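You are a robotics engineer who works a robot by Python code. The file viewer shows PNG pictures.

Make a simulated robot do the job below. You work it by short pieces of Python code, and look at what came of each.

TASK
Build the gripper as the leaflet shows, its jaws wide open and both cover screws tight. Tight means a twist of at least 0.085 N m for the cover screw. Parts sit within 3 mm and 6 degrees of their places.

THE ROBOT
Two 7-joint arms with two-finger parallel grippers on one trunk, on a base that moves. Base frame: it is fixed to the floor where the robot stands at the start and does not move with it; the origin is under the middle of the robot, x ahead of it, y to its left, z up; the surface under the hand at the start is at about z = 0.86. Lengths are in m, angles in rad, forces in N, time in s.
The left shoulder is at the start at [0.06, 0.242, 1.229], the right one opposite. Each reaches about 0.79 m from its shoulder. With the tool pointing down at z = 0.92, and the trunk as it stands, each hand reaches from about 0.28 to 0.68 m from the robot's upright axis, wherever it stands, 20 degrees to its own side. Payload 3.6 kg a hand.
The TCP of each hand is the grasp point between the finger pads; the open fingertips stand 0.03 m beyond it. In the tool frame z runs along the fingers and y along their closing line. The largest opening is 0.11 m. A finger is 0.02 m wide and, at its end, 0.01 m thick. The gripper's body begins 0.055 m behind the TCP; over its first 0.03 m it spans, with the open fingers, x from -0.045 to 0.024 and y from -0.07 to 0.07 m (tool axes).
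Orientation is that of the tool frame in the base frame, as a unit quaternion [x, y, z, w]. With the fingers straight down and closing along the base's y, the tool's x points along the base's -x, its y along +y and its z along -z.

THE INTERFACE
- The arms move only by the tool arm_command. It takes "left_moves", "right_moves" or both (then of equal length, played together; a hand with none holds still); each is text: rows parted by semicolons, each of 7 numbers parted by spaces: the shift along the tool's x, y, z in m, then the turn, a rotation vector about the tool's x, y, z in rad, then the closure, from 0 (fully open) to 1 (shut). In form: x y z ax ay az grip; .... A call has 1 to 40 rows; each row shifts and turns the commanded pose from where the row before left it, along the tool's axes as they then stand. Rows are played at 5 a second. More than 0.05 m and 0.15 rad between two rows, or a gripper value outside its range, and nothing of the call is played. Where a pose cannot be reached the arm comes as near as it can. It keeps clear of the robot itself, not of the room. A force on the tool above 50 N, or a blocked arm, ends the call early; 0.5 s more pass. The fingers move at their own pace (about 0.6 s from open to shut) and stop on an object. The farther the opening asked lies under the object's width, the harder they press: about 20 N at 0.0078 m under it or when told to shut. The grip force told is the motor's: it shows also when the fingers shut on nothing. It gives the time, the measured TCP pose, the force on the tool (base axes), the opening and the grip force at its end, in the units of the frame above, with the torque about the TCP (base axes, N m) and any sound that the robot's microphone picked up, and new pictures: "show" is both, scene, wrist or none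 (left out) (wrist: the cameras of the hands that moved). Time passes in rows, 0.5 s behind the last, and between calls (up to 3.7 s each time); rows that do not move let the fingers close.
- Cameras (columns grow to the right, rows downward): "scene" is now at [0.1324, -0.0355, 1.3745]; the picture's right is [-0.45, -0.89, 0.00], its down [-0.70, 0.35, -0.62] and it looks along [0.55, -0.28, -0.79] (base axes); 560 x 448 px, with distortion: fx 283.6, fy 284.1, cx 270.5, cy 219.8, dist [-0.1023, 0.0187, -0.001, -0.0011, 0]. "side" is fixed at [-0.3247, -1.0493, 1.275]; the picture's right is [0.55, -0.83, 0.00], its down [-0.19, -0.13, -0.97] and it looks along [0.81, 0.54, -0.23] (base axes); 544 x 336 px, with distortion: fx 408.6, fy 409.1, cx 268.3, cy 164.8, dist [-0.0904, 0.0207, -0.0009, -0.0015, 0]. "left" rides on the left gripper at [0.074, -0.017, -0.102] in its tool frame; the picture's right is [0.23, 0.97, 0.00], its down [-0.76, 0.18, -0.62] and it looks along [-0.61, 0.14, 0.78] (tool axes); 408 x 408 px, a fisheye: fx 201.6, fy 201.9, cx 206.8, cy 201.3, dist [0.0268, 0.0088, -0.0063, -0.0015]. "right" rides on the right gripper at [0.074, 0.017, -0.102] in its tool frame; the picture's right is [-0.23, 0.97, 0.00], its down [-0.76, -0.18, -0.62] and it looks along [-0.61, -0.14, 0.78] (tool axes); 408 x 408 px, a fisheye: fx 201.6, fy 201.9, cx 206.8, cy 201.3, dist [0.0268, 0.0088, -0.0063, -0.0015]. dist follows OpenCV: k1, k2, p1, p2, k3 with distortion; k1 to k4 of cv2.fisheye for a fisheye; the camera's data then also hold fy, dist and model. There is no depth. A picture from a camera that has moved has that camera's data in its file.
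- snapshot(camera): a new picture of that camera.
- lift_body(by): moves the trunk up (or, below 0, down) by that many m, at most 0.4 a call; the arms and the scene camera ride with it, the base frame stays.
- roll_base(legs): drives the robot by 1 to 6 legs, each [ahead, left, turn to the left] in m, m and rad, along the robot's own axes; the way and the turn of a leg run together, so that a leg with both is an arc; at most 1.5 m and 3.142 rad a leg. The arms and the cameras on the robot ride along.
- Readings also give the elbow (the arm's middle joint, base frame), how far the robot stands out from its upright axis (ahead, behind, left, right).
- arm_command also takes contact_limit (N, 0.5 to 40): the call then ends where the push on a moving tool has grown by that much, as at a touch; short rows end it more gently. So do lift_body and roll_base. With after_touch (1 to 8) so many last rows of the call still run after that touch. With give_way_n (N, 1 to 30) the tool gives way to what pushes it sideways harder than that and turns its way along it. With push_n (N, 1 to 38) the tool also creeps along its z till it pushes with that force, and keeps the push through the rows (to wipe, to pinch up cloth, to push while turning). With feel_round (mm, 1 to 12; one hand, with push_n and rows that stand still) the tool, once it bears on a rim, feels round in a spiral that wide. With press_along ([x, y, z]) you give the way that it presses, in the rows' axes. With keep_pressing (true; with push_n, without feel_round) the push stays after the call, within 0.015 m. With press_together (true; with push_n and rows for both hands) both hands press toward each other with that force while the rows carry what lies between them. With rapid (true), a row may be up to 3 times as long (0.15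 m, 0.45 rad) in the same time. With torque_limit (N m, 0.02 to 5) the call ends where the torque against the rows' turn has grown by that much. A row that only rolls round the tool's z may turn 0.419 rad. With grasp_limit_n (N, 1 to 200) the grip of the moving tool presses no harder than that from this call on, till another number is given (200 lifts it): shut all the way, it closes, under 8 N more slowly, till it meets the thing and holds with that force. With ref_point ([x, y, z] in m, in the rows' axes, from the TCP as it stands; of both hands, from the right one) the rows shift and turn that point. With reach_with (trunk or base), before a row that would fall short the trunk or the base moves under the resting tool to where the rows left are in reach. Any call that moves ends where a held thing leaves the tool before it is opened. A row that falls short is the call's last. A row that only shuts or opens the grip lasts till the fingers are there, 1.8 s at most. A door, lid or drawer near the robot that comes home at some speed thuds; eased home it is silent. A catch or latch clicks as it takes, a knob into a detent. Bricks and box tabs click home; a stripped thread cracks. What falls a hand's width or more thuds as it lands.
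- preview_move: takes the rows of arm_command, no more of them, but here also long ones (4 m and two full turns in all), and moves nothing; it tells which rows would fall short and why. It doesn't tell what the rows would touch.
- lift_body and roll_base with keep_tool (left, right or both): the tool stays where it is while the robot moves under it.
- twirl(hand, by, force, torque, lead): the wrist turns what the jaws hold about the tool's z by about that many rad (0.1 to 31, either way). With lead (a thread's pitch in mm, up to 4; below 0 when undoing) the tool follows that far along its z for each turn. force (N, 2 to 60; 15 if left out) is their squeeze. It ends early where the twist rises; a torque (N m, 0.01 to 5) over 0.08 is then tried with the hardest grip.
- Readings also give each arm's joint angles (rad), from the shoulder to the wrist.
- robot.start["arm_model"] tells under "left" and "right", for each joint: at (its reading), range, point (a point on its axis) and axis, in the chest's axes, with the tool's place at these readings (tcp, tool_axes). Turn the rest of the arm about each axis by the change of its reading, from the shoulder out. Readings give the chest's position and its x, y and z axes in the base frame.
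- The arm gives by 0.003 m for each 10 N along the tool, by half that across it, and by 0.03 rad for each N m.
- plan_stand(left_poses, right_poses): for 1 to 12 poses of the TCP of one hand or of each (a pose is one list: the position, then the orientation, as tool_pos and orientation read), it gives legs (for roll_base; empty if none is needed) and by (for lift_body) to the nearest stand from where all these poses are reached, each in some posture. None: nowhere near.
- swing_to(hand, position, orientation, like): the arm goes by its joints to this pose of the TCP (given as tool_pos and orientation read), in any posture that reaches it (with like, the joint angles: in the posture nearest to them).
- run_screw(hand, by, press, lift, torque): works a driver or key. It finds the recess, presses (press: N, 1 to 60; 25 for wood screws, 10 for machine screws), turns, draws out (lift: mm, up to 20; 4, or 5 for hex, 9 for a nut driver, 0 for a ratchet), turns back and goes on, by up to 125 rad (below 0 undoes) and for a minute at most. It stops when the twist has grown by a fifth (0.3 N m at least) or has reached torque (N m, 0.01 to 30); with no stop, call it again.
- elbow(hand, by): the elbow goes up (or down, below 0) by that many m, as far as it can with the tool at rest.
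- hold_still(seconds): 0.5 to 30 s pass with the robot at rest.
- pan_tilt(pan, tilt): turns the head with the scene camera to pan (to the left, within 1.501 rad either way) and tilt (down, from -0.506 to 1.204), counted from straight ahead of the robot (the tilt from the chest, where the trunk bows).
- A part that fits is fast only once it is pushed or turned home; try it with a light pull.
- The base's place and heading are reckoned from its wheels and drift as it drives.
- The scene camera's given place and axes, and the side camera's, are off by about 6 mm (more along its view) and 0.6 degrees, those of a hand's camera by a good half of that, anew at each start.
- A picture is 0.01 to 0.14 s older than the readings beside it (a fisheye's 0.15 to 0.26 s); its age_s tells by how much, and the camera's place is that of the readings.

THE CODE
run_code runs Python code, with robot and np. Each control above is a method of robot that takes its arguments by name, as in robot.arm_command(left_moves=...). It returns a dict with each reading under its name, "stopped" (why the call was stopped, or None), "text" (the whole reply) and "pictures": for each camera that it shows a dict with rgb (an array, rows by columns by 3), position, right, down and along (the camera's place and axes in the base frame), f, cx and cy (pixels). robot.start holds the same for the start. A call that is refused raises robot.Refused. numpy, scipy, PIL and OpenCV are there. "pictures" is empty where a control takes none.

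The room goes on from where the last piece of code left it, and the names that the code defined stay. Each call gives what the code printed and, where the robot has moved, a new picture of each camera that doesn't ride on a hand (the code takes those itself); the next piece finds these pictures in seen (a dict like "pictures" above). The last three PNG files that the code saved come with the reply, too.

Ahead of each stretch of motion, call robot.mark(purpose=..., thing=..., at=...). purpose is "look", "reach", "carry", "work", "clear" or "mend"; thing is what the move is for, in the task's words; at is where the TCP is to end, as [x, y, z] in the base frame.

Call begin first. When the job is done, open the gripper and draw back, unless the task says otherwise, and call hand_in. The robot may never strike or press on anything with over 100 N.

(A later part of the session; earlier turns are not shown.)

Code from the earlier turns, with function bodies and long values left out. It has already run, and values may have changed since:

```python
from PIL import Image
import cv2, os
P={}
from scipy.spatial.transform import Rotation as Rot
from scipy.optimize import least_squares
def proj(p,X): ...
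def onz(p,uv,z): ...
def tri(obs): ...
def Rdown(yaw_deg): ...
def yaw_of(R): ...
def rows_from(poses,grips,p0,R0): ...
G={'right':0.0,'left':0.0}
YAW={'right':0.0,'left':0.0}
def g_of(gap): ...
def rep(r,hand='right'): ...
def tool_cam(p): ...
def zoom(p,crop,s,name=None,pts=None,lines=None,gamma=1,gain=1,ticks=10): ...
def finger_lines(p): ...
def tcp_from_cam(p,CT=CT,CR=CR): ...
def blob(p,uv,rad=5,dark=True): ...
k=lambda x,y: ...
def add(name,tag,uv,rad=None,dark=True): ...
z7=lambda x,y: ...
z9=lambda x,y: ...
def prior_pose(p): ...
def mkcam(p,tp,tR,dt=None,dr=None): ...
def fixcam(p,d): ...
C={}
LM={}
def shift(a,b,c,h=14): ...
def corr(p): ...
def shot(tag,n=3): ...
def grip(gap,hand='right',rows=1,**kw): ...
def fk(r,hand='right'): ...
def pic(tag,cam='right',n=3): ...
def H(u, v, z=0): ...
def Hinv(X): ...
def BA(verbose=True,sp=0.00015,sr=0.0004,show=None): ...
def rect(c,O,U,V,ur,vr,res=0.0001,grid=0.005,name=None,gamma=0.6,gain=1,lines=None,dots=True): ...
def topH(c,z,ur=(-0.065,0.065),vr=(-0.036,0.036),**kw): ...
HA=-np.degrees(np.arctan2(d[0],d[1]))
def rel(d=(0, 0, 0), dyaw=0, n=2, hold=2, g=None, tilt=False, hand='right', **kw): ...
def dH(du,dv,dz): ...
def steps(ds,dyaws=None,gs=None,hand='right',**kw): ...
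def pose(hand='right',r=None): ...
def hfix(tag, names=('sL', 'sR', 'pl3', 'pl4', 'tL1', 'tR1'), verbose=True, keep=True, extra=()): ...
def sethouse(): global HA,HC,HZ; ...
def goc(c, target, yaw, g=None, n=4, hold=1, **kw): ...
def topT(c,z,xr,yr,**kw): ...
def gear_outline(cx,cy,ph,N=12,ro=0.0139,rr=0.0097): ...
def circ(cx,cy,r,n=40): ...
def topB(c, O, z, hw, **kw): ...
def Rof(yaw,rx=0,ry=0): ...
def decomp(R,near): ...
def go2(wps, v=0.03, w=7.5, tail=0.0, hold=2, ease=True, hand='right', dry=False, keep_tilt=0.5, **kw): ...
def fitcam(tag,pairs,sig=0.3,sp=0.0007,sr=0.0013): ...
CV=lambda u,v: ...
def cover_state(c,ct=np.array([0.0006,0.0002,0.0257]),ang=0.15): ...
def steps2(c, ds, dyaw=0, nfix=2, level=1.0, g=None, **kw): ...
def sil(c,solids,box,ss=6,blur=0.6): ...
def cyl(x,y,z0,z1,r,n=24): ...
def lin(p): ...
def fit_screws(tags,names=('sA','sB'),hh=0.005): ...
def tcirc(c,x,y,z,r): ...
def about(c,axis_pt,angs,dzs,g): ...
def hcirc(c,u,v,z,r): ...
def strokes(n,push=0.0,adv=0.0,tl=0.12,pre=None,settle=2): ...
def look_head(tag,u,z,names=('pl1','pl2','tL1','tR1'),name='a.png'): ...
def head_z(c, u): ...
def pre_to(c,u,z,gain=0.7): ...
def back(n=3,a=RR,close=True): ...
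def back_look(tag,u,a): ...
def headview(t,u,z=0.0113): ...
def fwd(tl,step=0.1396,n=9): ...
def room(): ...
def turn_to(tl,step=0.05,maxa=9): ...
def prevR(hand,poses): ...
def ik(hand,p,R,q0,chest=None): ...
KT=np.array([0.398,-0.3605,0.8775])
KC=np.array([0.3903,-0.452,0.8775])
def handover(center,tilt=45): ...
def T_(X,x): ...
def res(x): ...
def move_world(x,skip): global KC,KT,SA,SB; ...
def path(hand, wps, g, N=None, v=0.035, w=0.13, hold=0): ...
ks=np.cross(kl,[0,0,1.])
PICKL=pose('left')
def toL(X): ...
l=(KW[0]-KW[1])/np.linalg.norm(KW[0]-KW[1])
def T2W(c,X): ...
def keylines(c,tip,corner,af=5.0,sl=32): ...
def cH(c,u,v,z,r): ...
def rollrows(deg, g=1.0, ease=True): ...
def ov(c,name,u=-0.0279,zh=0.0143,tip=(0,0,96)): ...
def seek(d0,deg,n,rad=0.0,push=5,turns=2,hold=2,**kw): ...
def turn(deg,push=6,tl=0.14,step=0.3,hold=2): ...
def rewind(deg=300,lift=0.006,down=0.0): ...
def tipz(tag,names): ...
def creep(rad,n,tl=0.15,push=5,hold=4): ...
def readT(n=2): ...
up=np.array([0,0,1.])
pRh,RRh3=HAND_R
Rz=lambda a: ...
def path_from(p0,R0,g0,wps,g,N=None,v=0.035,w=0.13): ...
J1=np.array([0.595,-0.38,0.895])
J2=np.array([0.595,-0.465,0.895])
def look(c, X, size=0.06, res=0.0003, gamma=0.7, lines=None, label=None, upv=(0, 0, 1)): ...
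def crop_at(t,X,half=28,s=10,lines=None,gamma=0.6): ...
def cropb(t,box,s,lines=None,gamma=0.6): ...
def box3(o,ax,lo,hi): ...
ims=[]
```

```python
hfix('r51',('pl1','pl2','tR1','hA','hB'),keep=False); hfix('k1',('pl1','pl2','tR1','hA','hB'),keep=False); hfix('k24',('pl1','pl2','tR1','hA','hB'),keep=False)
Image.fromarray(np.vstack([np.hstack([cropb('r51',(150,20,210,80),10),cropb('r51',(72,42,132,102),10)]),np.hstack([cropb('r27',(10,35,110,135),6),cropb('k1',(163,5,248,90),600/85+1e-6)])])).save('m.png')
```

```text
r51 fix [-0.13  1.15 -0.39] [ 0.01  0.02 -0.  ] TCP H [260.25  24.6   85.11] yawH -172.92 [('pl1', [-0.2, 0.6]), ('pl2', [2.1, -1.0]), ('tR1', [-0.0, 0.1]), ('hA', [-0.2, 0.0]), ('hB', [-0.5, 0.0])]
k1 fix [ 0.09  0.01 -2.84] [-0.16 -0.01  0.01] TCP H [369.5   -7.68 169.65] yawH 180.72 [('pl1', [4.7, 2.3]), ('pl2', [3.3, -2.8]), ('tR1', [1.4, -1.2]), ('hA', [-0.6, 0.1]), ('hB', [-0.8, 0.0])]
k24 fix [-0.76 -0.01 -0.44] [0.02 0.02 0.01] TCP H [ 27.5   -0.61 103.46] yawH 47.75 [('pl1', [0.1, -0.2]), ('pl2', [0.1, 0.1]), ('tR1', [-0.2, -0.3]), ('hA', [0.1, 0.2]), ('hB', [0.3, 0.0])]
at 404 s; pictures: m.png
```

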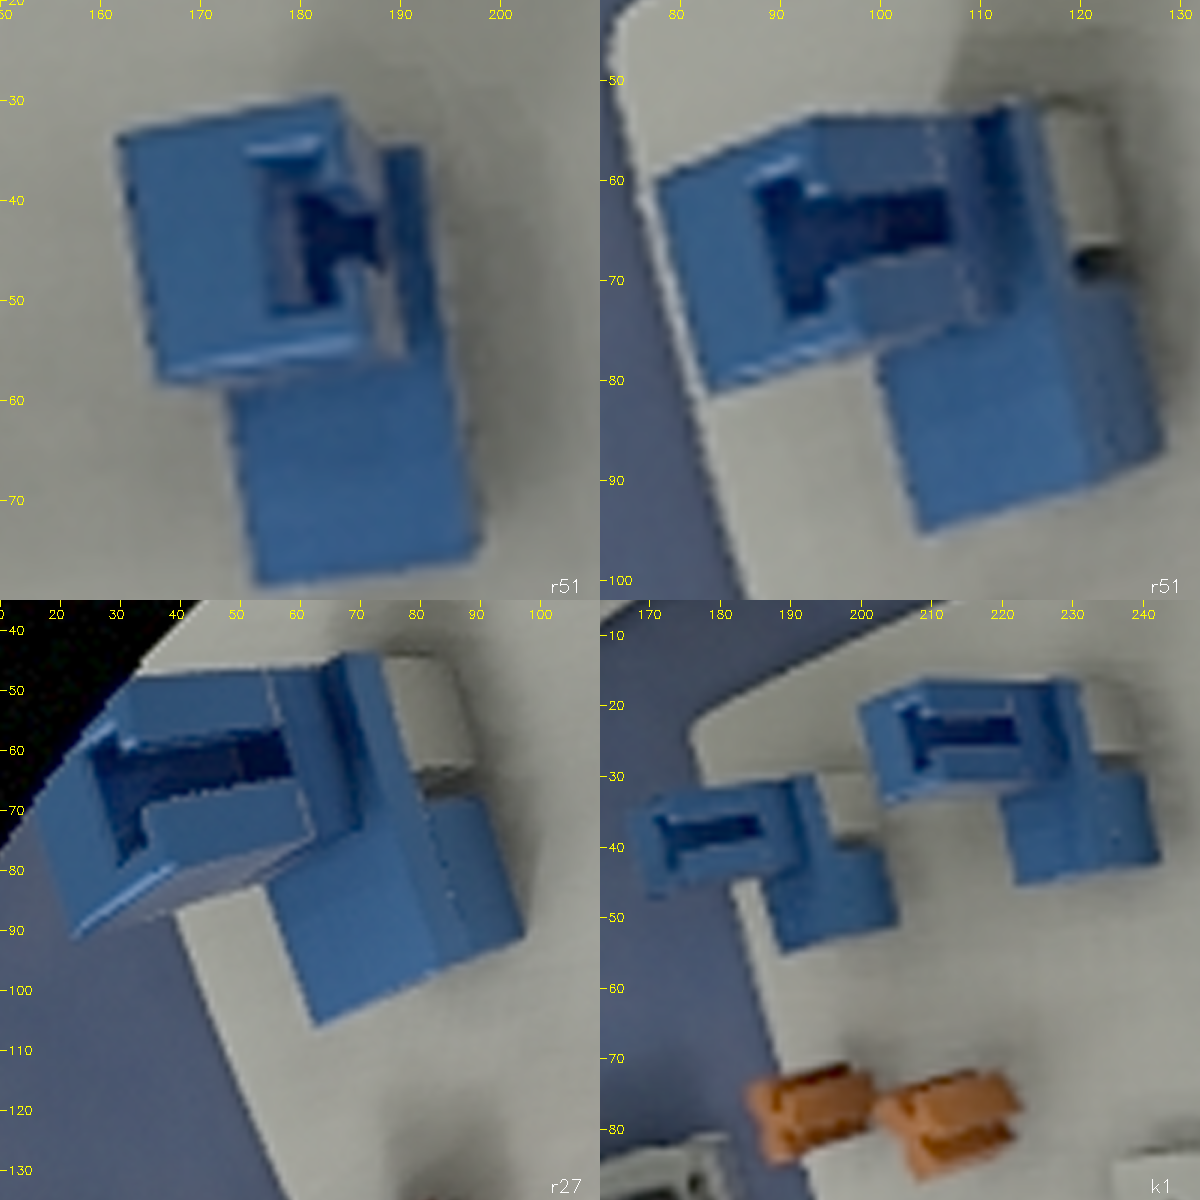

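```python
hfix('k1',('tR1','hA','hB'),keep=False); hfix('r51',('pl1','tR1','hA','hB'),keep=False)
obsJ=[(1,'r51',{'t++':(161.3,33.3),'t+-':(183.5,29.5),'t-+':(165.5,58.7),'t--':(186.7,56.2),'p+-':(192,34.6),'p-+':(175.3,78.6),'p--':(196.8,76)}),
(1,'r43',{'t++':(62.4,23.0),'t+-':(91.4,7.2),'t-+':(71.6,59.6),'t--':(99,45),'p+-':(124.6,15.4),'pb+-':(129.2,18.4),'p-+':(110,86.3),'p--':(139,76.5),'b--':(149,73.3),'f--':(125.3,48),'b+-':(142.8,47.5)}),
(1,'k1',{'t++':(199.6,19.8),'t+-':(208.6,16.2),'t-+':(203,34),'p+-':(227.6,16.3),'pb+-':(231,16.4),'p-+':(221.8,45.4),'b--':(242.5,42.2),'b+-':(239.7,29.3)}),
(0,'r51',{'t++':(77.5,60.2),'t+-':(93,53.5),'t-+':(82.8,81.6),'t--':(97.8,76.3),'p+-':(113,52),'pb+-':(115.5,52.3),'p-+':(104,95.6),'p--':(121,90.3),'b--':(128.7,87.2),'b+-':(124.7,70.5)}),
(0,'r27',{'t-+':(22.5,91.6),'t--':(38.5,79.7),'p+-':(68,44),'pb+-':(73.3,44),'p-+':(62.8,106),'p--':(83,97),'b--':(97.5,91),'b+-':(90.3,67.6),'f--':(70,73)}),
(0,'k1',{'p-+':(188.6,55.2),'b--':(205.3,51.2),'t-+':(169.8,47.3),'pb+-':(193,29.7)}),
(0,'k24',{'t++':(66,175.5),'t-+':(68,164),'t--':(56.8,158.3),'b-+':(92,133)}),
(0,'r31',{'b-+':(328,56.3),'b++':(328.8,36.6),'p--':(358.5,61.3),'p-+':(340.8,57.3)})]
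def jpts(q):
    s,w,hb,hp,A0,A1,B0,B1,ht=q
    return {'t++':(A1,B1,ht),'t+-':(A1,B0,ht),'t-+':(A0,B1,ht),'t--':(A0,B0,ht),'p+-':(A1,-w,hp),'pb+-':(A1,-w,hb),'p-+':(-s,w,hp),'p--':(-s,-w,hp),'b--':(-s,-w,0),'b-+':(-s,w,0),'b+-':(s,-w,0),'b++':(s,w,0),'f--':(A0,B0,hp)}
tags=sorted({t for j,t,o in obsJ})
def resJ(x):
    q=x[:9]; pts=jpts(q); out=[]
    for j,t,o in obsJ:
        jx,jy,ja=x[10+3*j:13+3*j]; R_=Rz(ja); c=dict(C[t]); i=16+3*tags.index(t); c['position']=c['position']+x[i:i+3]/1000
        for n,uv in o.items(): out+=list(proj(c,(np.array([jx,jy,x[9]])+R_.apply(pts[n]))/1000)-uv)
    return np.r_[np.array(out)/0.4,x[16:]/0.6,(x[9]-864.5)/0.7]
x0=np.r_[11,11,14,20,11,33,-9,11,60,864.5,575,-380,-5,570,-465,-5,np.zeros(3*len(tags))]
s=least_squares(resJ,x0,loss='soft_l1'); xj=s.x
print(dict(zip('s w hb hp A0 A1 B0 B1 ht z0'.split(),np.round(xj[:10],2)))); print(np.round(xj[10:16],2)); print(tags,np.round(xj[16:],1)); print(np.round(np.sqrt(np.mean(resJ(xj)**2)),2))
```

```text
k1 fix [ 0.34 -0.42 -1.06] [-0.07 -0.02 -0.01] TCP H [369.89  -7.38 171.44] yawH 180.71 [('tR1', [2.1, -1.4]), ('hA', [0.1, 0.1]), ('hB', [-0.1, 0.0])]
r51 fix [-0.09  1.24  0.02] [0.03 0.   0.02] TCP H [260.16  24.63  85.52] yawH -172.89 [('pl1', [0.0, 0.4]), ('tR1', [0.1, -0.1]), ('hA', [-0.0, -0.1]), ('hB', [-0.4, -0.1])]
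{'s': np.float64(10.47), 'w': np.float64(10.57), 'hb': np.float64(15.08), 'hp': np.float64(23.04), 'A0': np.float64(10.0), 'A1': np.float64(31.42), 'B0': np.float64(-6.4), 'B1': np.float64(10.96), 'ht': np.float64(56.53), 'z0': np.float64(865.09)}
[ 566.74 -379.05   -5.55  559.28 -458.56   -6.11]
['k1', 'k24', 'r27', 'r31', 'r43', 'r51'] [-0.2  0.3  0.6 -0.2 -0.3 -0.1  0.4 -0.5 -0.1 -0.1  0.5 -0.5  0.6 -0.2
 -0.4 -0.4  0.2  0.2]
0.81
at 404 s; pictures: none, as the robot has not moved
```

```python
s=pic('sk2','scene'); s0=P['sk1']
for n,uv in {'JR bottom right':(270,184),'JR bottom left':(98,234),'GR bottom left':(281,180)}.items(): print(n,np.round(onz(s0,uv,0.86)*1000))
print('tray back corners',np.round(onz(s0,(192,219),0.865)*1000),np.round(onz(s0,(269,198),0.865)*1000))
JP=[np.array([xj[10],xj[11],xj[9]])/1000,np.array([xj[13],xj[14],xj[9]])/1000]; JA=[xj[12],xj[15]]
JG=[JP[i]+Rz(JA[i]).apply([0.0208,0.002,0.0545]) for i in (0,1)]; print(JG)
for i in (0,1): print(prevR('right',[(pRh-l*0.05,RRh3),(np.array([0.56,-0.53,1.03]),Rdown(225)),(JG[1]+up*0.07,Rdown(270+JA[i])),(JG[i]+up*0.07,Rdown(270+JA[i])),(JG[i],Rdown(270+JA[i]))]))
```

```text
JR bottom right [ 671. -560.  860.]
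JR bottom left [ 712. -135.  860.]
GR bottom left [ 671. -592.  860.]
tray back corners [ 648. -346.  865.] [ 625. -533.  865.]
[array([ 0.58763268, -0.379073  ,  0.91958566]), array([ 0.58017852, -0.4587848 ,  0.91958566])]
every row is in reach
every row is in reach
at 404 s; pictures: scene, side
```

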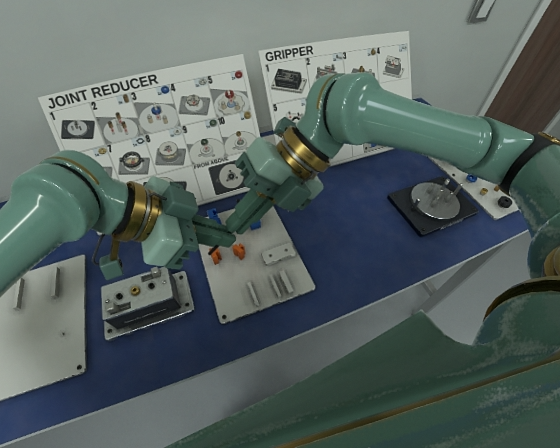

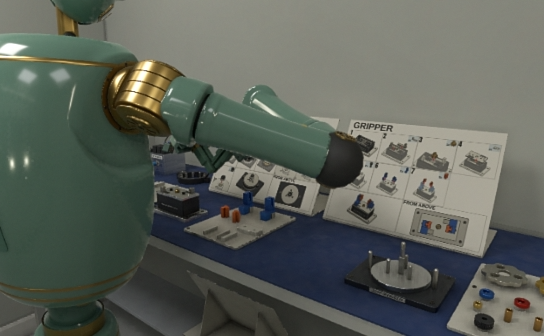

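```python
robot.mark(purpose='carry',thing='hex key back to its rails',at=PICKL[0].tolist())
r=robot.arm_command(right_moves='0 0 0 0 0 0 %.4f'%g_of(0.03)); G['right']=g_of(0.03); rep(r); rep(r,'left')
p0,R0=pose(); lz=R0.apply([0,0,1.]); pl0,Rl0=pose('left')
psR,gR=path_from(p0,R0,G['right'],[(p0-lz*0.045,R0),(np.array([0.50,-0.50,1.085]),Rot.from_rotvec([np.radians(25),0,0])*Rdown(195)),(np.array([0.565,-0.52,1.03]),Rdown(240))],[G['right'],g_of(0.036),g_of(0.036)],v=0.032,w=0.125)
pk=PICKL[0]+Rl0.apply([0,0,0])
psL,gL=path_from(pl0,Rl0,1,[(pk+up*0.05,PICKL[1]),(pk+up*0.012,PICKL[1])],[1,1],v=0.028,w=0.11)
psL=[(pl0,Rl0)]*7+psL; N=max(len(psL),len(psR))+2
psL+=[psL[-1]]*(N-len(psL)); gR+=[gR[-1]]*(N-len(psR)); psR+=[psR[-1]]*(N-len(psR))
tR=rows_from(psR,gR,p0,R0); tL=rows_from(psL,[1]*N,pl0,Rl0)
pv=robot.preview_move(left_moves=tL,right_moves=tR)['text']; print(N,pv)
for a,b in list(zip(psR,psL))[::2]: print(np.round(a[0]*1000),np.round(b[0]*1000))
if pv.startswith('every row'):
    r=robot.arm_command(left_moves=tL,right_moves=tR); G['right']=gR[-1]; YAW['right']=240; rep(r); rep(r,'left')
    pl=pic('l6','left'); zoom(pl,(130,90,310,270),4.5,'l6.png',gamma=0.8)
    c=shot('j1'); zoom(c,(0,0,408,408),2.2,'j1.png',gamma=0.8,ticks=50)
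```

```text
t=404.4 pos [ 446.  -403.4 1058.4] yaw 174.20 tilt [ 3.7  39.92] F [0.0, -0.3, -0.4] T [-0.02, 0.0, 0.01] gap 29.8 gf 0.0 stopped None
   > right joints allow a turn about the tool's z of: [4.712, -1.571]
t=404.4 pos [ 452.4 -355.1 1038.3] yaw -95.09 tilt [ -3.9  -40.24] F [-0.3, -0.4, 0.2] T [0.01, -0.01, -0.01] gap 4.8 gf 19.9 stopped None
   > right joints allow a turn about the tool's z of: [4.712, -1.571]
21 every row is in reach
[ 445. -408. 1064.] [ 452. -355. 1038.]
[ 443. -434. 1090.] [ 452. -355. 1038.]
[ 462. -470. 1089.] [ 452. -355. 1038.]
[ 495. -497. 1086.] [ 452. -355. 1038.]
[ 515. -507. 1080.] [ 441. -366. 1037.]
[ 534. -513. 1069.] [ 420. -384. 1023.]
[ 550. -518. 1054.] [ 405. -397. 1000.]
[ 561. -520. 1037.] [ 397. -405.  971.]
[ 565. -520. 1030.] [ 395. -406.  936.]
[ 565. -520. 1030.] [ 395. -406.  910.]
[ 565. -520. 1030.] [ 395. -406.  910.]
t=408.7 pos [ 566.1 -520.9 1029.5] yaw 239.98 tilt [0.08 0.18] F [0.4, 0.3, -0.2] T [0.04, -0.03, 0.01] gap 35.6 gf 0.0 stopped None
   > left joints allow a turn about the tool's z of: [3.84, -2.443]
   > right joints allow a turn about the tool's z of: [6.109, -0.873]
t=408.7 pos [ 393.7 -408.6  909.6] yaw -94.94 tilt [ 0.32 -0.01] F [-0.4, 0.2, 0.1] T [0.01, -0.02, 0.01] gap 4.8 gf 19.8 stopped None
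   > left joints allow a turn about the tool's z of: [3.84, -2.443]
   > right joints allow a turn about the tool's z of: [6.109, -0.873]
at 409 s; pictures: scene, side, l6.png, j1.png
```

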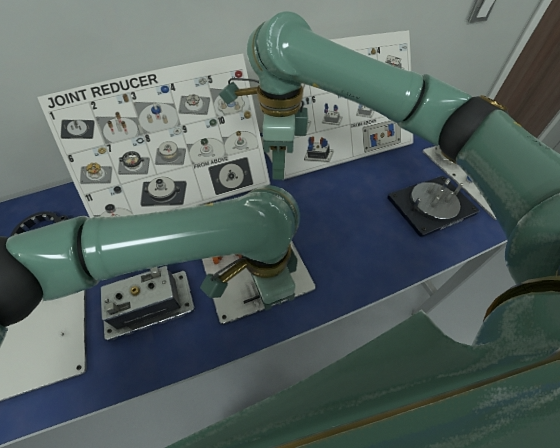

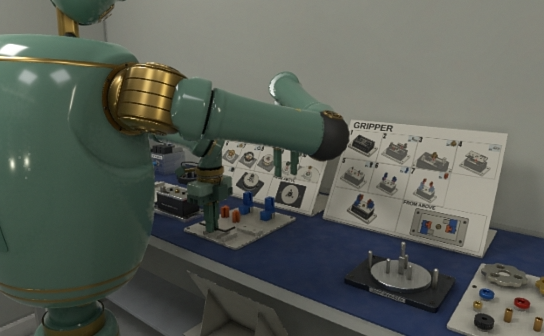

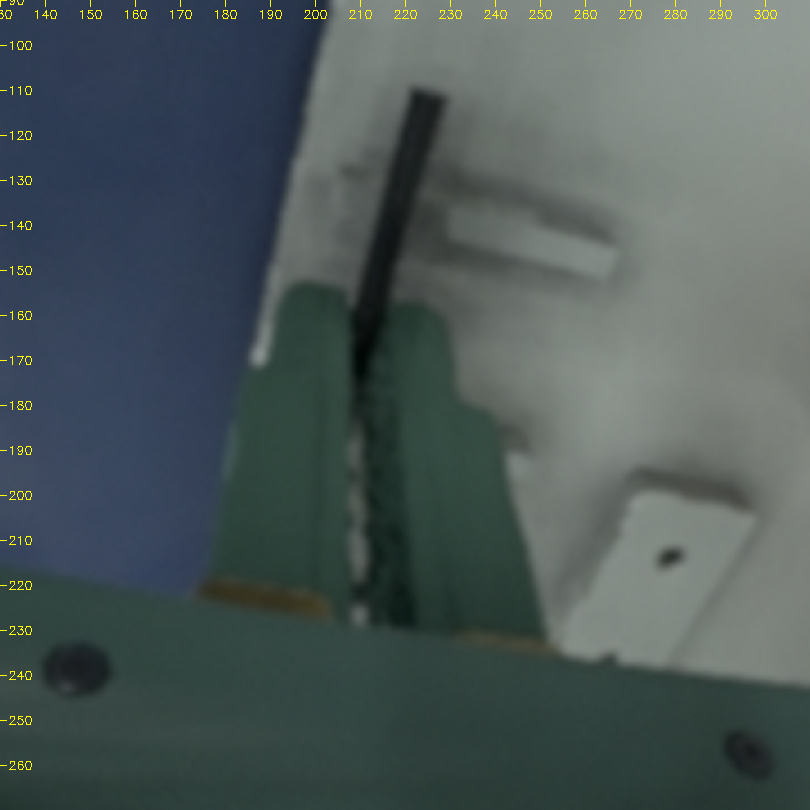

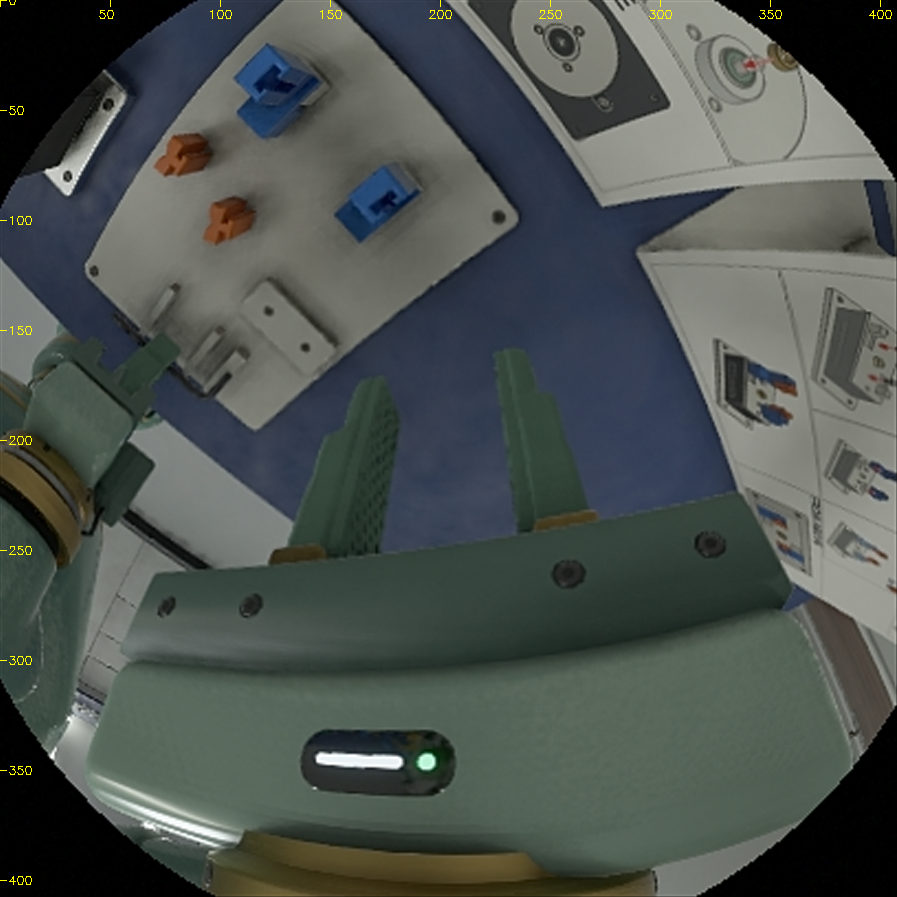

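```python
r=steps([[0.0007,0.001,-0.0035],[0.0006,0.0008,-0.003],[0,0,-0.002]]+[[0,0,-0.001]]*7,hand='left',contact_limit=3)
pl=pic('l7','left'); zoom(pl,(130,90,310,270),4.5,'l7.png',gamma=0.8)
c=shot('j2'); Image.fromarray(look(c,[0.40,-0.41,0.878],0.07,0.0002,lines=[np.array([KT,KC,KC+0.032*ks])])).save('j2.png')
```

```text
t=410.7 pos [ 395.9 -407.1  899.1] yaw -94.94 tilt [0.25 0.07] F [-0.5, 0.0, 1.8] T [0.07, 0.01, 0.0] gap 4.8 gf 20.2 stopped stopped in row 7 (left hand): the force on the tool changed by as much as was asked; the commanded pose now lies on the row's line, as far along as the tool got
   > left joints allow a turn about the tool's z of: [3.665, -2.443]
   > stopped in row 7 (left hand): the force on the tool changed by as much as was asked; the commanded pose now lies on the row's line, as far along as the tool got
   moved [  2.2   1.5 -10.5] asked [  1.3   1.8 -15.5] H [213.71 -66.71 -15.93] yawH -89.51
at 411 s; pictures: scene, side, l7.png, j2.png
```

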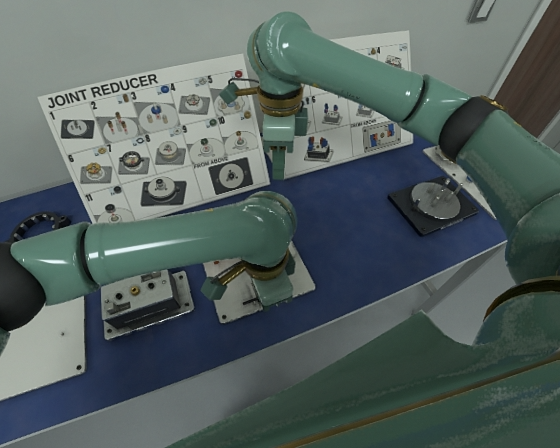

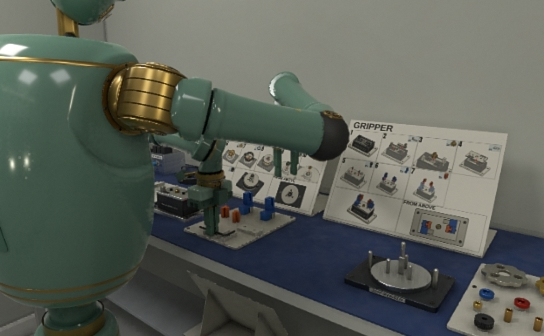

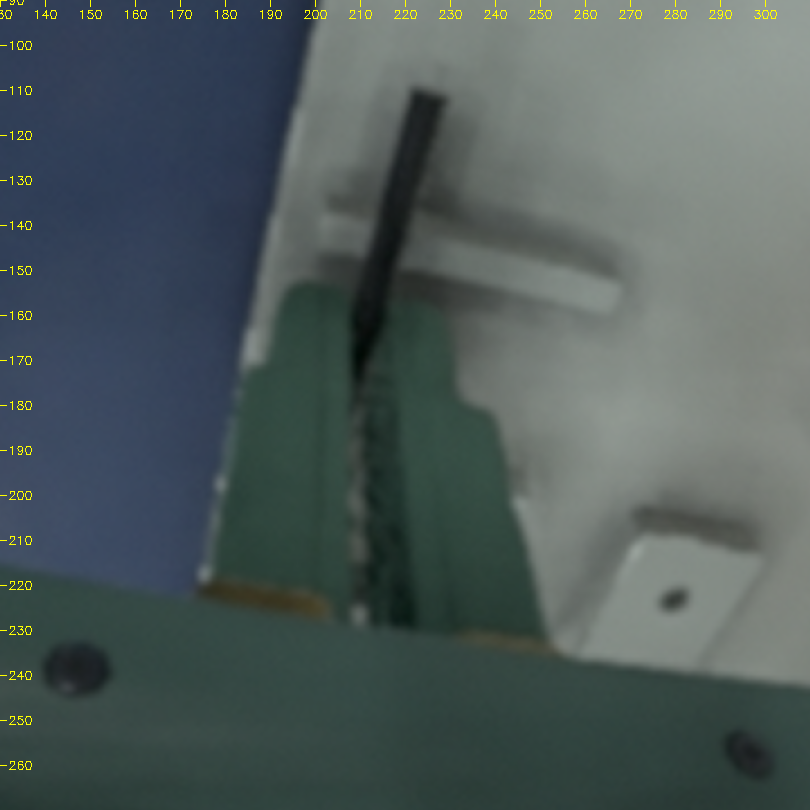

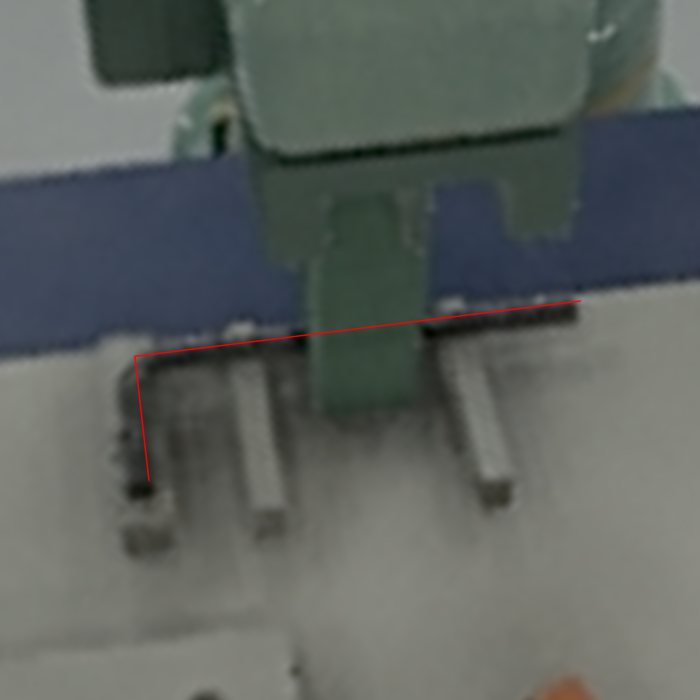

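```python
pLrest=np.array([0.42,0.08,1.04])
robot.mark(purpose='clear',thing='hex key',at=pLrest.tolist())
r=robot.arm_command(left_moves='0 0 0 0 0 0 %.4f'%g_of(0.026)); G['left']=g_of(0.026); rep(r,'left')
robot.mark(purpose='reach',thing='left jaw',at=JG[0].tolist())
p0,R0=pose(); pl0,Rl0=pose('left')
psL,gL=path_from(pl0,Rl0,G['left'],[(pl0+up*0.04,Rl0),(np.array([0.395,-0.33,1.02]),Rl0),(pLrest,Rl0)],[G['left']]*3,v=0.04)
Y1=270+JA[0]
psR,gR=path_from(p0,R0,G['right'],[(JG[0]+[0,-0.01,0.075],Rdown(Y1)),(JG[0]+up*0.042,Rdown(Y1))],[G['right']]*2,v=0.028,w=0.11)
psR=[(p0,R0)]*8+psR; N=max(len(psL),len(psR)+3)
psL+=[psL[-1]]*(N-len(psL)); psR+=[psR[-1]]*(N-len(psR))
tR=rows_from(psR,[G['right']]*N,p0,R0); tL=rows_from(psL,[G['left']]*N,pl0,Rl0)
pv=robot.preview_move(left_moves=tL,right_moves=tR)['text']; print(N,pv)
for a,b in list(zip(psR,psL))[::2]: print(np.round(a[0]*1000),np.round(b[0]*1000))
def jawlines(o,R_):
    s,w,hb,hp,A0,A1,B0,B1,ht=xj[:9]/1000; M=R_.as_matrix()
    return box3(o,M,(-s,-w,0),(s,w,hb))+box3(o,M,(-s,-w,hb),(A1,w,hp))+box3(o,M,(A0,B0,hp),(A1,B1,ht))
if pv.startswith('every row'):
    r=robot.arm_command(left_moves=tL,right_moves=tR); YAW['right']=Y1; rep(r); rep(r,'left')
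    c=shot('j3'); zoom(c,(0,0,408,408),2.2,'j3.png',gamma=0.8,ticks=50,pts=[proj(c,LM[n]) for n in ('pl1','pl2','tR1','tR2','hA','hB')])
    Image.fromarray(cropb('j3',(140,100,260,220),8,lines=jawlines(JP[0],Rz(JA[0])))).save('j3z.png')
```

```text
t=411.4 pos [ 395.9 -406.9  899.1] yaw -94.94 tilt [0.17 0.15] F [-0.1, -0.5, -0.4] T [0.04, 0.0, 0.02] gap 25.7 gf 0.0 stopped None
   > left joints allow a turn about the tool's z of: [3.665, -2.443]
20 every row is in reach
[ 566. -521. 1030.] [ 396. -407.  907.]
[ 566. -521. 1030.] [ 396. -406.  948.]
[ 566. -521. 1030.] [ 395. -358. 1008.]
[ 566. -521. 1030.] [ 395. -298. 1024.]
[ 568. -509. 1029.] [ 397. -236. 1030.]
[ 579. -454. 1024.] [ 400. -170. 1035.]
[ 586. -412. 1011.] [ 405.  -98. 1038.]
[ 588. -387.  991.] [ 411.  -20. 1039.]
[ 588. -379.  962.] [ 417.   51. 1040.]
[ 588. -379.  962.] [ 420.   80. 1040.]
t=415.8 pos [ 588.1 -377.7  962. ] yaw 264.62 tilt [-0.01 -0.19] F [0.2, 0.0, 0.3] T [0.01, -0.01, -0.02] gap 35.6 gf 0.2 stopped None
   > left joints allow a turn about the tool's z of: [2.618, -3.142]
   > right joints allow a turn about the tool's z of: [6.283, -0.349]
t=415.8 pos [ 416.6   82.7 1038.3] yaw -94.94 tilt [0.25 0.07] F [0.4, -0.8, 0.4] T [-0.04, 0.0, 0.0] gap 25.7 gf 0.1 stopped None
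   > left joints allow a turn about the tool's z of: [2.618, -3.142]
   > right joints allow a turn about the tool's z of: [6.283, -0.349]
at 416 s; pictures: scene, side, j3.png, j3z.png
```

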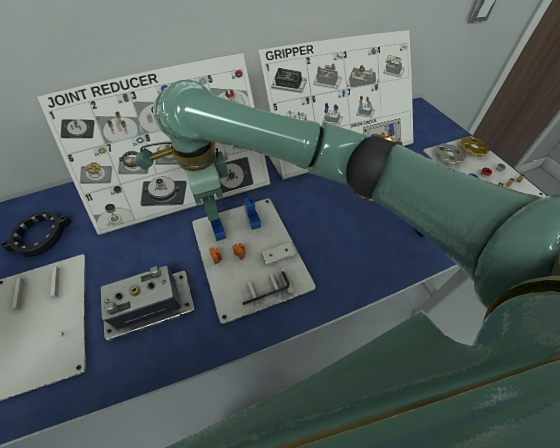

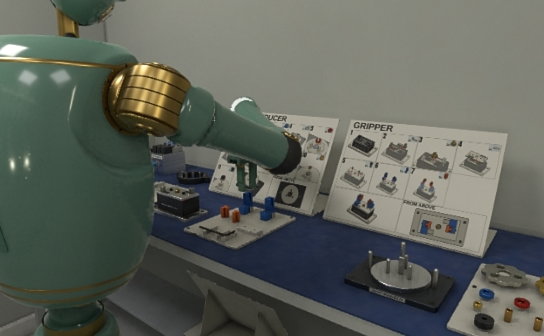

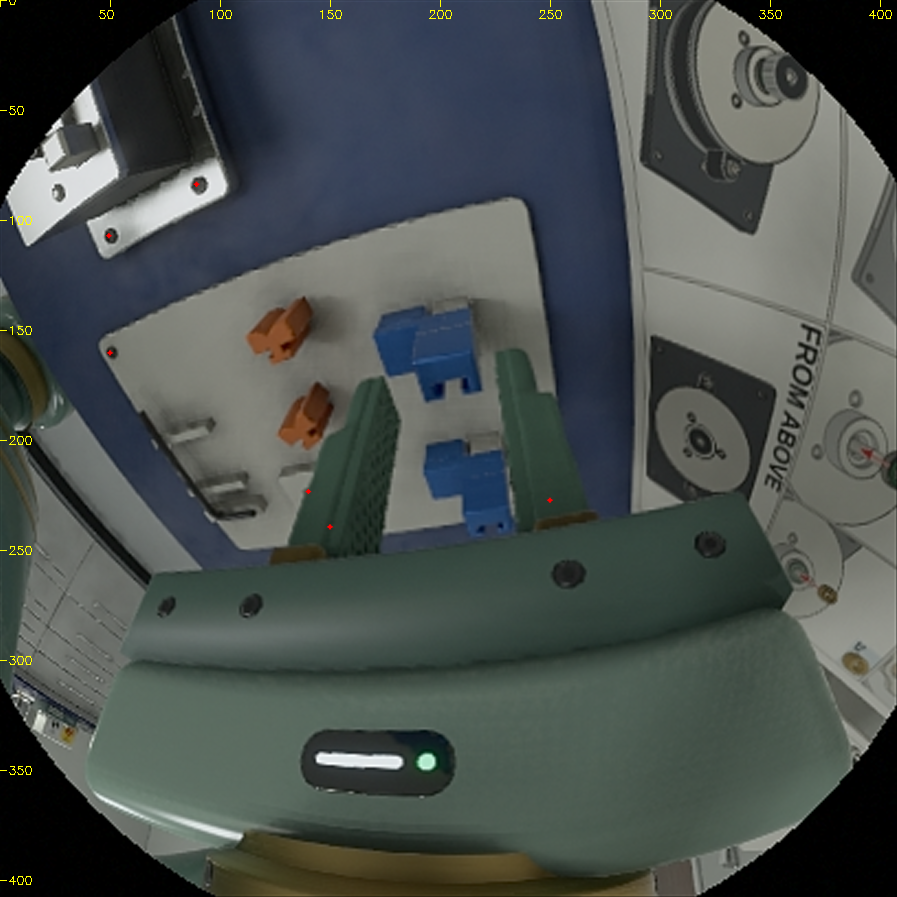

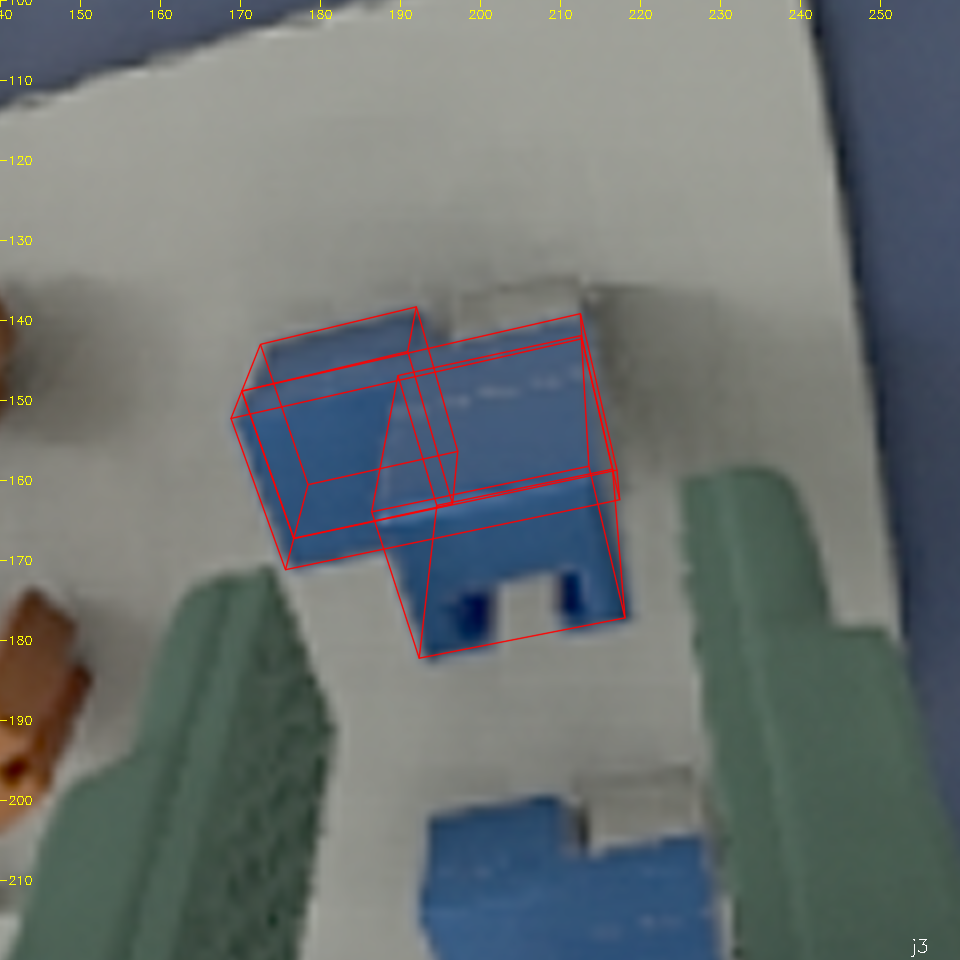

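```python
c=hfix('j3',('pl1','pl2','tR1'),keep=False)
p0,R0=c['tp'],c['tR']; tg=JG[0]
ps=[(p0+(tg-p0)*np.array([min(1,2*f),min(1,2*f),f]),Rdown(Y1)) for f in (0.12,0.35,0.6,0.8,0.93,1,1,1)]
gs=[g_of(x) for x in (0.036,0.035,0.034,0.032,0.031,0.03,0.03,0.03)]
r=robot.arm_command(right_moves=rows_from(ps,gs,p0,R0)); G['right']=gs[-1]; rep(r)
shot('j4'); c=hfix('j4',('pl1','pl2','tR1'),keep=False)
print('TCP in jaw frame',np.round(Rz(-JA[0]).apply(c['tp']-JP[0])*1000,2),'yaw',yaw_of(c['tR'])-JA[0])
Image.fromarray(cropb('j4',(140,120,260,240),8,lines=jawlines(JP[0],Rz(JA[0])))).save('j4z.png')
```

```text
j3 fix [-0.57  0.78  0.33] [0.02 0.01 0.01] TCP H [165.53 121.2   47.34] yawH -89.94 [('pl1', [-0.3, 0.0]), ('pl2', [-0.3, -0.1]), ('tR1', [0.4, -0.1])]
t=417.4 pos [ 587.5 -379.3  920. ] yaw 264.17 tilt [-0.11  0.2 ] F [0.2, -1.0, 2.2] T [0.0, 0.05, 0.01] gap 30.6 gf 0.0 stopped None
   > right joints allow a turn about the tool's z of: [6.109, 0.0]
j4 fix [-0.17  0.7  -0.35] [ 0.01 -0.03  0.  ] TCP H [167.24 121.16   4.64] yawH -90.39 [('pl1', [-0.2, 0.1]), ('pl2', [-0.4, 0.0]), ('tR1', [1.1, -0.6])]
TCP in jaw frame [20.45  2.4  54.59] yaw -90.28445104955074
at 417 s; pictures: scene, side, j4z.png
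```

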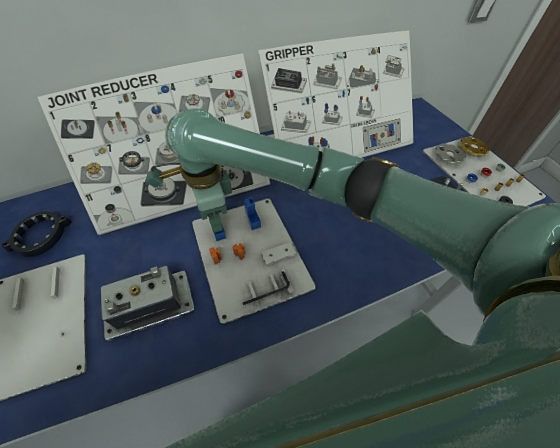

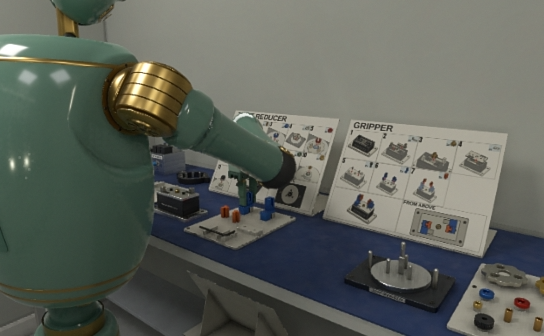

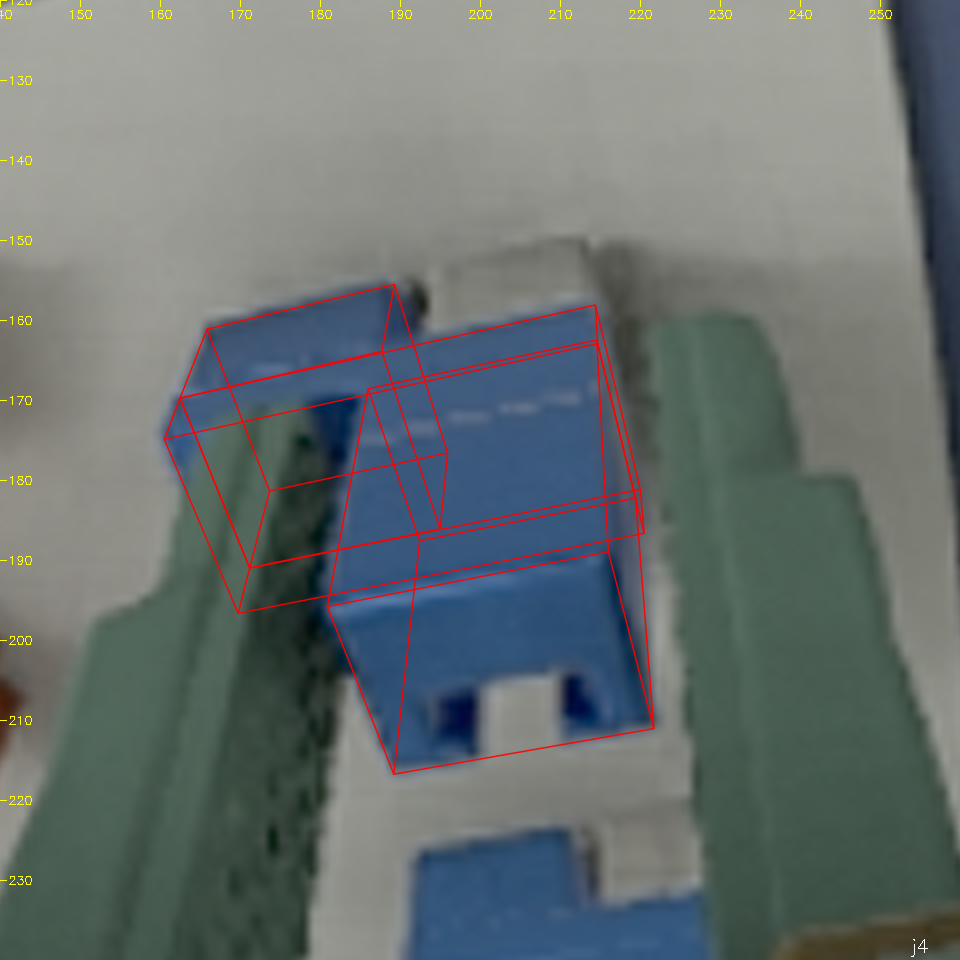

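```python
r=robot.arm_command(right_moves='0 0 -0.0005 0 0 0 %.4f; 0 0 0 0 0 0 1; 0 0 0 0 0 0 1'%g_of(0.024)); G['right']=1.0; rep(r)
shot('j5'); c=hfix('j5',('pl1','pl2','tR1'),keep=False)
print('TCP in jaw frame',np.round(Rz(-JA[0]).apply(c['tp']-JP[0])*1000,2),'yaw',yaw_of(c['tR'])-JA[0])
Image.fromarray(cropb('j5',(150,140,240,230),11,lines=jawlines(JP[0],Rz(JA[0])))).save('j5z.png')
```

```text
t=418.4 pos [ 587.5 -379.8  920.2] yaw 264.18 tilt [-0.19  0.22] F [-0.1, -0.5, 2.3] T [-0.06, 0.03, 0.0] gap 21.6 gf 20.1 stopped None
   > right joints allow a turn about the tool's z of: [6.109, 0.0]
j5 fix [-0.09  0.38 -0.36] [ 0.01 -0.03  0.  ] TCP H [168.05 121.35   4.77] yawH -90.37 [('pl1', [-0.2, -0.0]), ('pl2', [-0.3, 0.1]), ('tR1', [0.8, -0.4])]
TCP in jaw frame [20.64  1.59 54.72] yaw -90.26712428178334
at 418 s; pictures: scene, side, j5z.png
```

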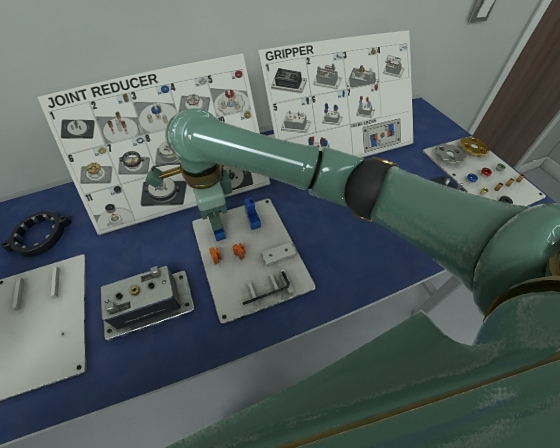

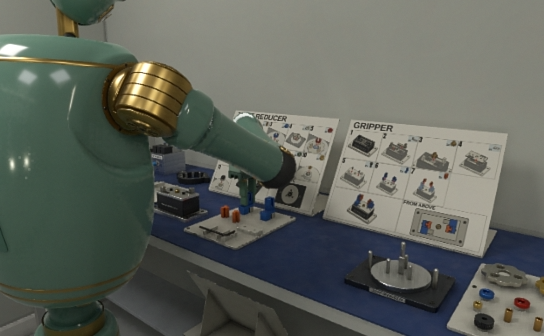

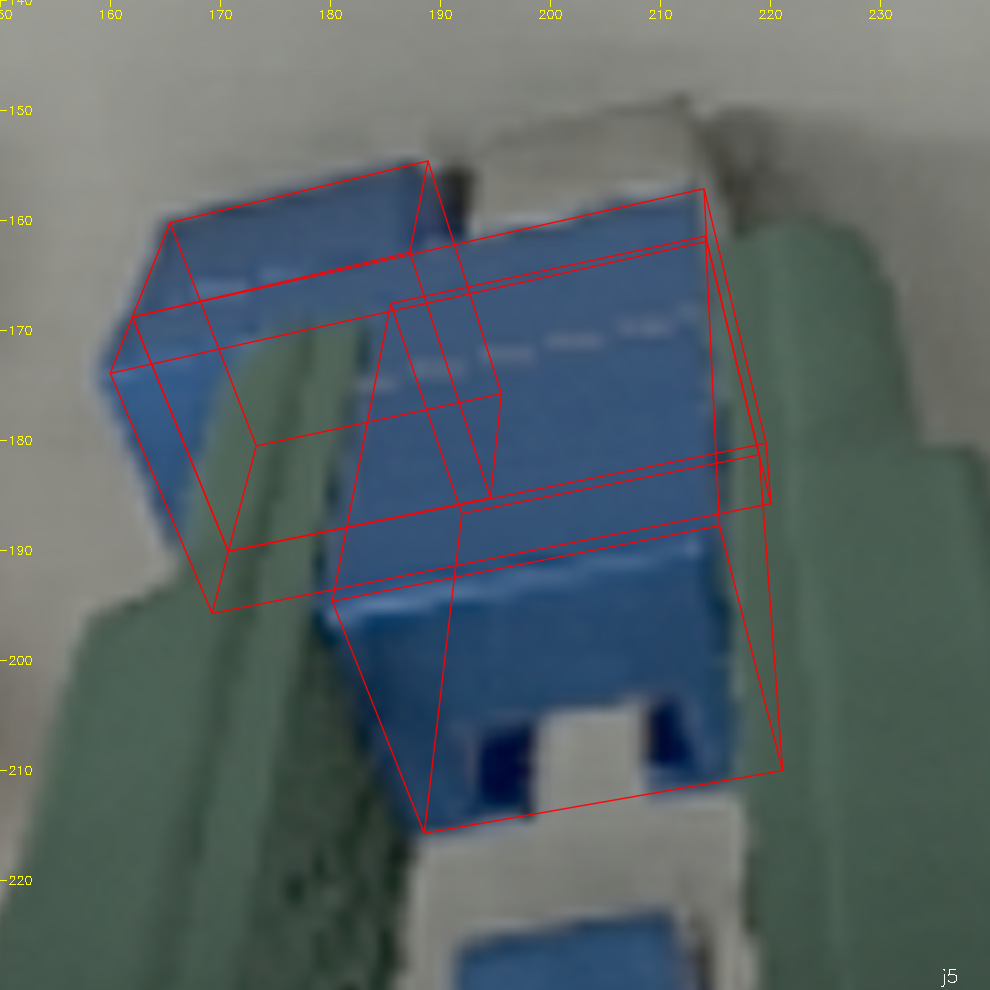

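```python
MH=Rz(HA).as_matrix()@np.array([[0,1,0],[-1,0,0],[0,0,1.]])  # columns u,v,z
print(np.round(MH[:,0],3),np.round((H(1,0,0)-H(0,0,0)),3))
def postlines(u,v,h=6,zt=21.5): return box3(H(u/1000,v/1000,0),MH,(-h/1000,-h/1000,0.006),(h/1000,h/1000,zt/1000))
ims=[]
for t in ['k8','k9','k12','k20','k22','k23']:
    ims.append(look(C[t],H(-0.04,-0.0207,0.015),0.018,0.00012,lines=postlines(-40,-20.7),label=t))
for t in ['k7','k11','k12','k20','k22','k23']:
    ims.append(look(C[t],H(0.04,0.021,0.015),0.018,0.00012,lines=postlines(40,21),label=t))
Image.fromarray(np.vstack([np.hstack(ims[i:i+4]) for i in (0,4,8)])).save('m.png')
```

```text
[-0.095 -0.995  0.   ] [-0.095 -0.995  0.   ]
at 418 s; pictures: m.png
```

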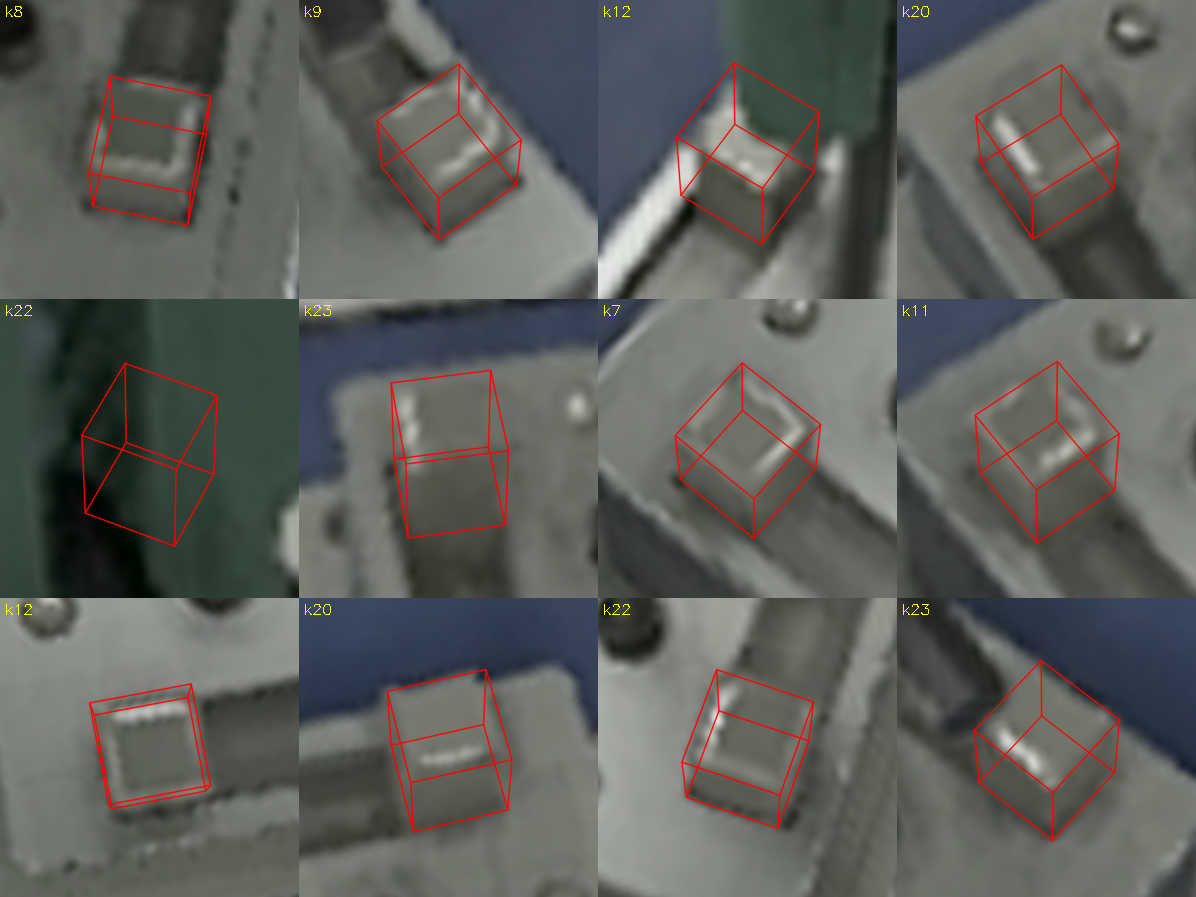

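```python
JT=np.array([-0.0016,-0.021,0.0547])   # socket mouth centre in the tool frame
YL=270+HA
def tcp_for(u,v,z,yaw,off): return H(u/1000,v/1000,z/1000)-Rdown(yaw).apply(off)
tg=tcp_for(-40,-20.7,21.5+12,YL,JT)
robot.mark(purpose='carry',thing='left jaw',at=tcp_for(-40,-20.7,6.5,YL,JT).tolist())
p0,R0=pose()
wps=[(*(p0+[0,0,0.04]),YAW['right']),(0.555,-0.32,1.012,YL),(*(tg+[0.003,-0.012,0.013]),YL),(*tg,YL)]
go2(wps,dry=True)
r=go2(wps,v=0.03,hold=3)
c=shot('j6'); zoom(c,(0,0,408,408),2.2,'j6.png',gamma=0.8,ticks=50,pts=[proj(c,LM[n]) for n in ('pl1','pl2','pl3','pl4','tL1','tL2')])
```

```text
16 every row is in reach
t=421.9 pos [ 485.1 -158.9 1002.3] yaw 264.55 tilt [ 0.52 -0.01] F [-0.3, -0.3, -0.5] T [-0.04, 0.02, -0.01] gap 21.6 gf 19.9 stopped None
   > right joints allow a turn about the tool's z of: [5.934, -0.873]
at 422 s; pictures: scene, side, j6.png
```

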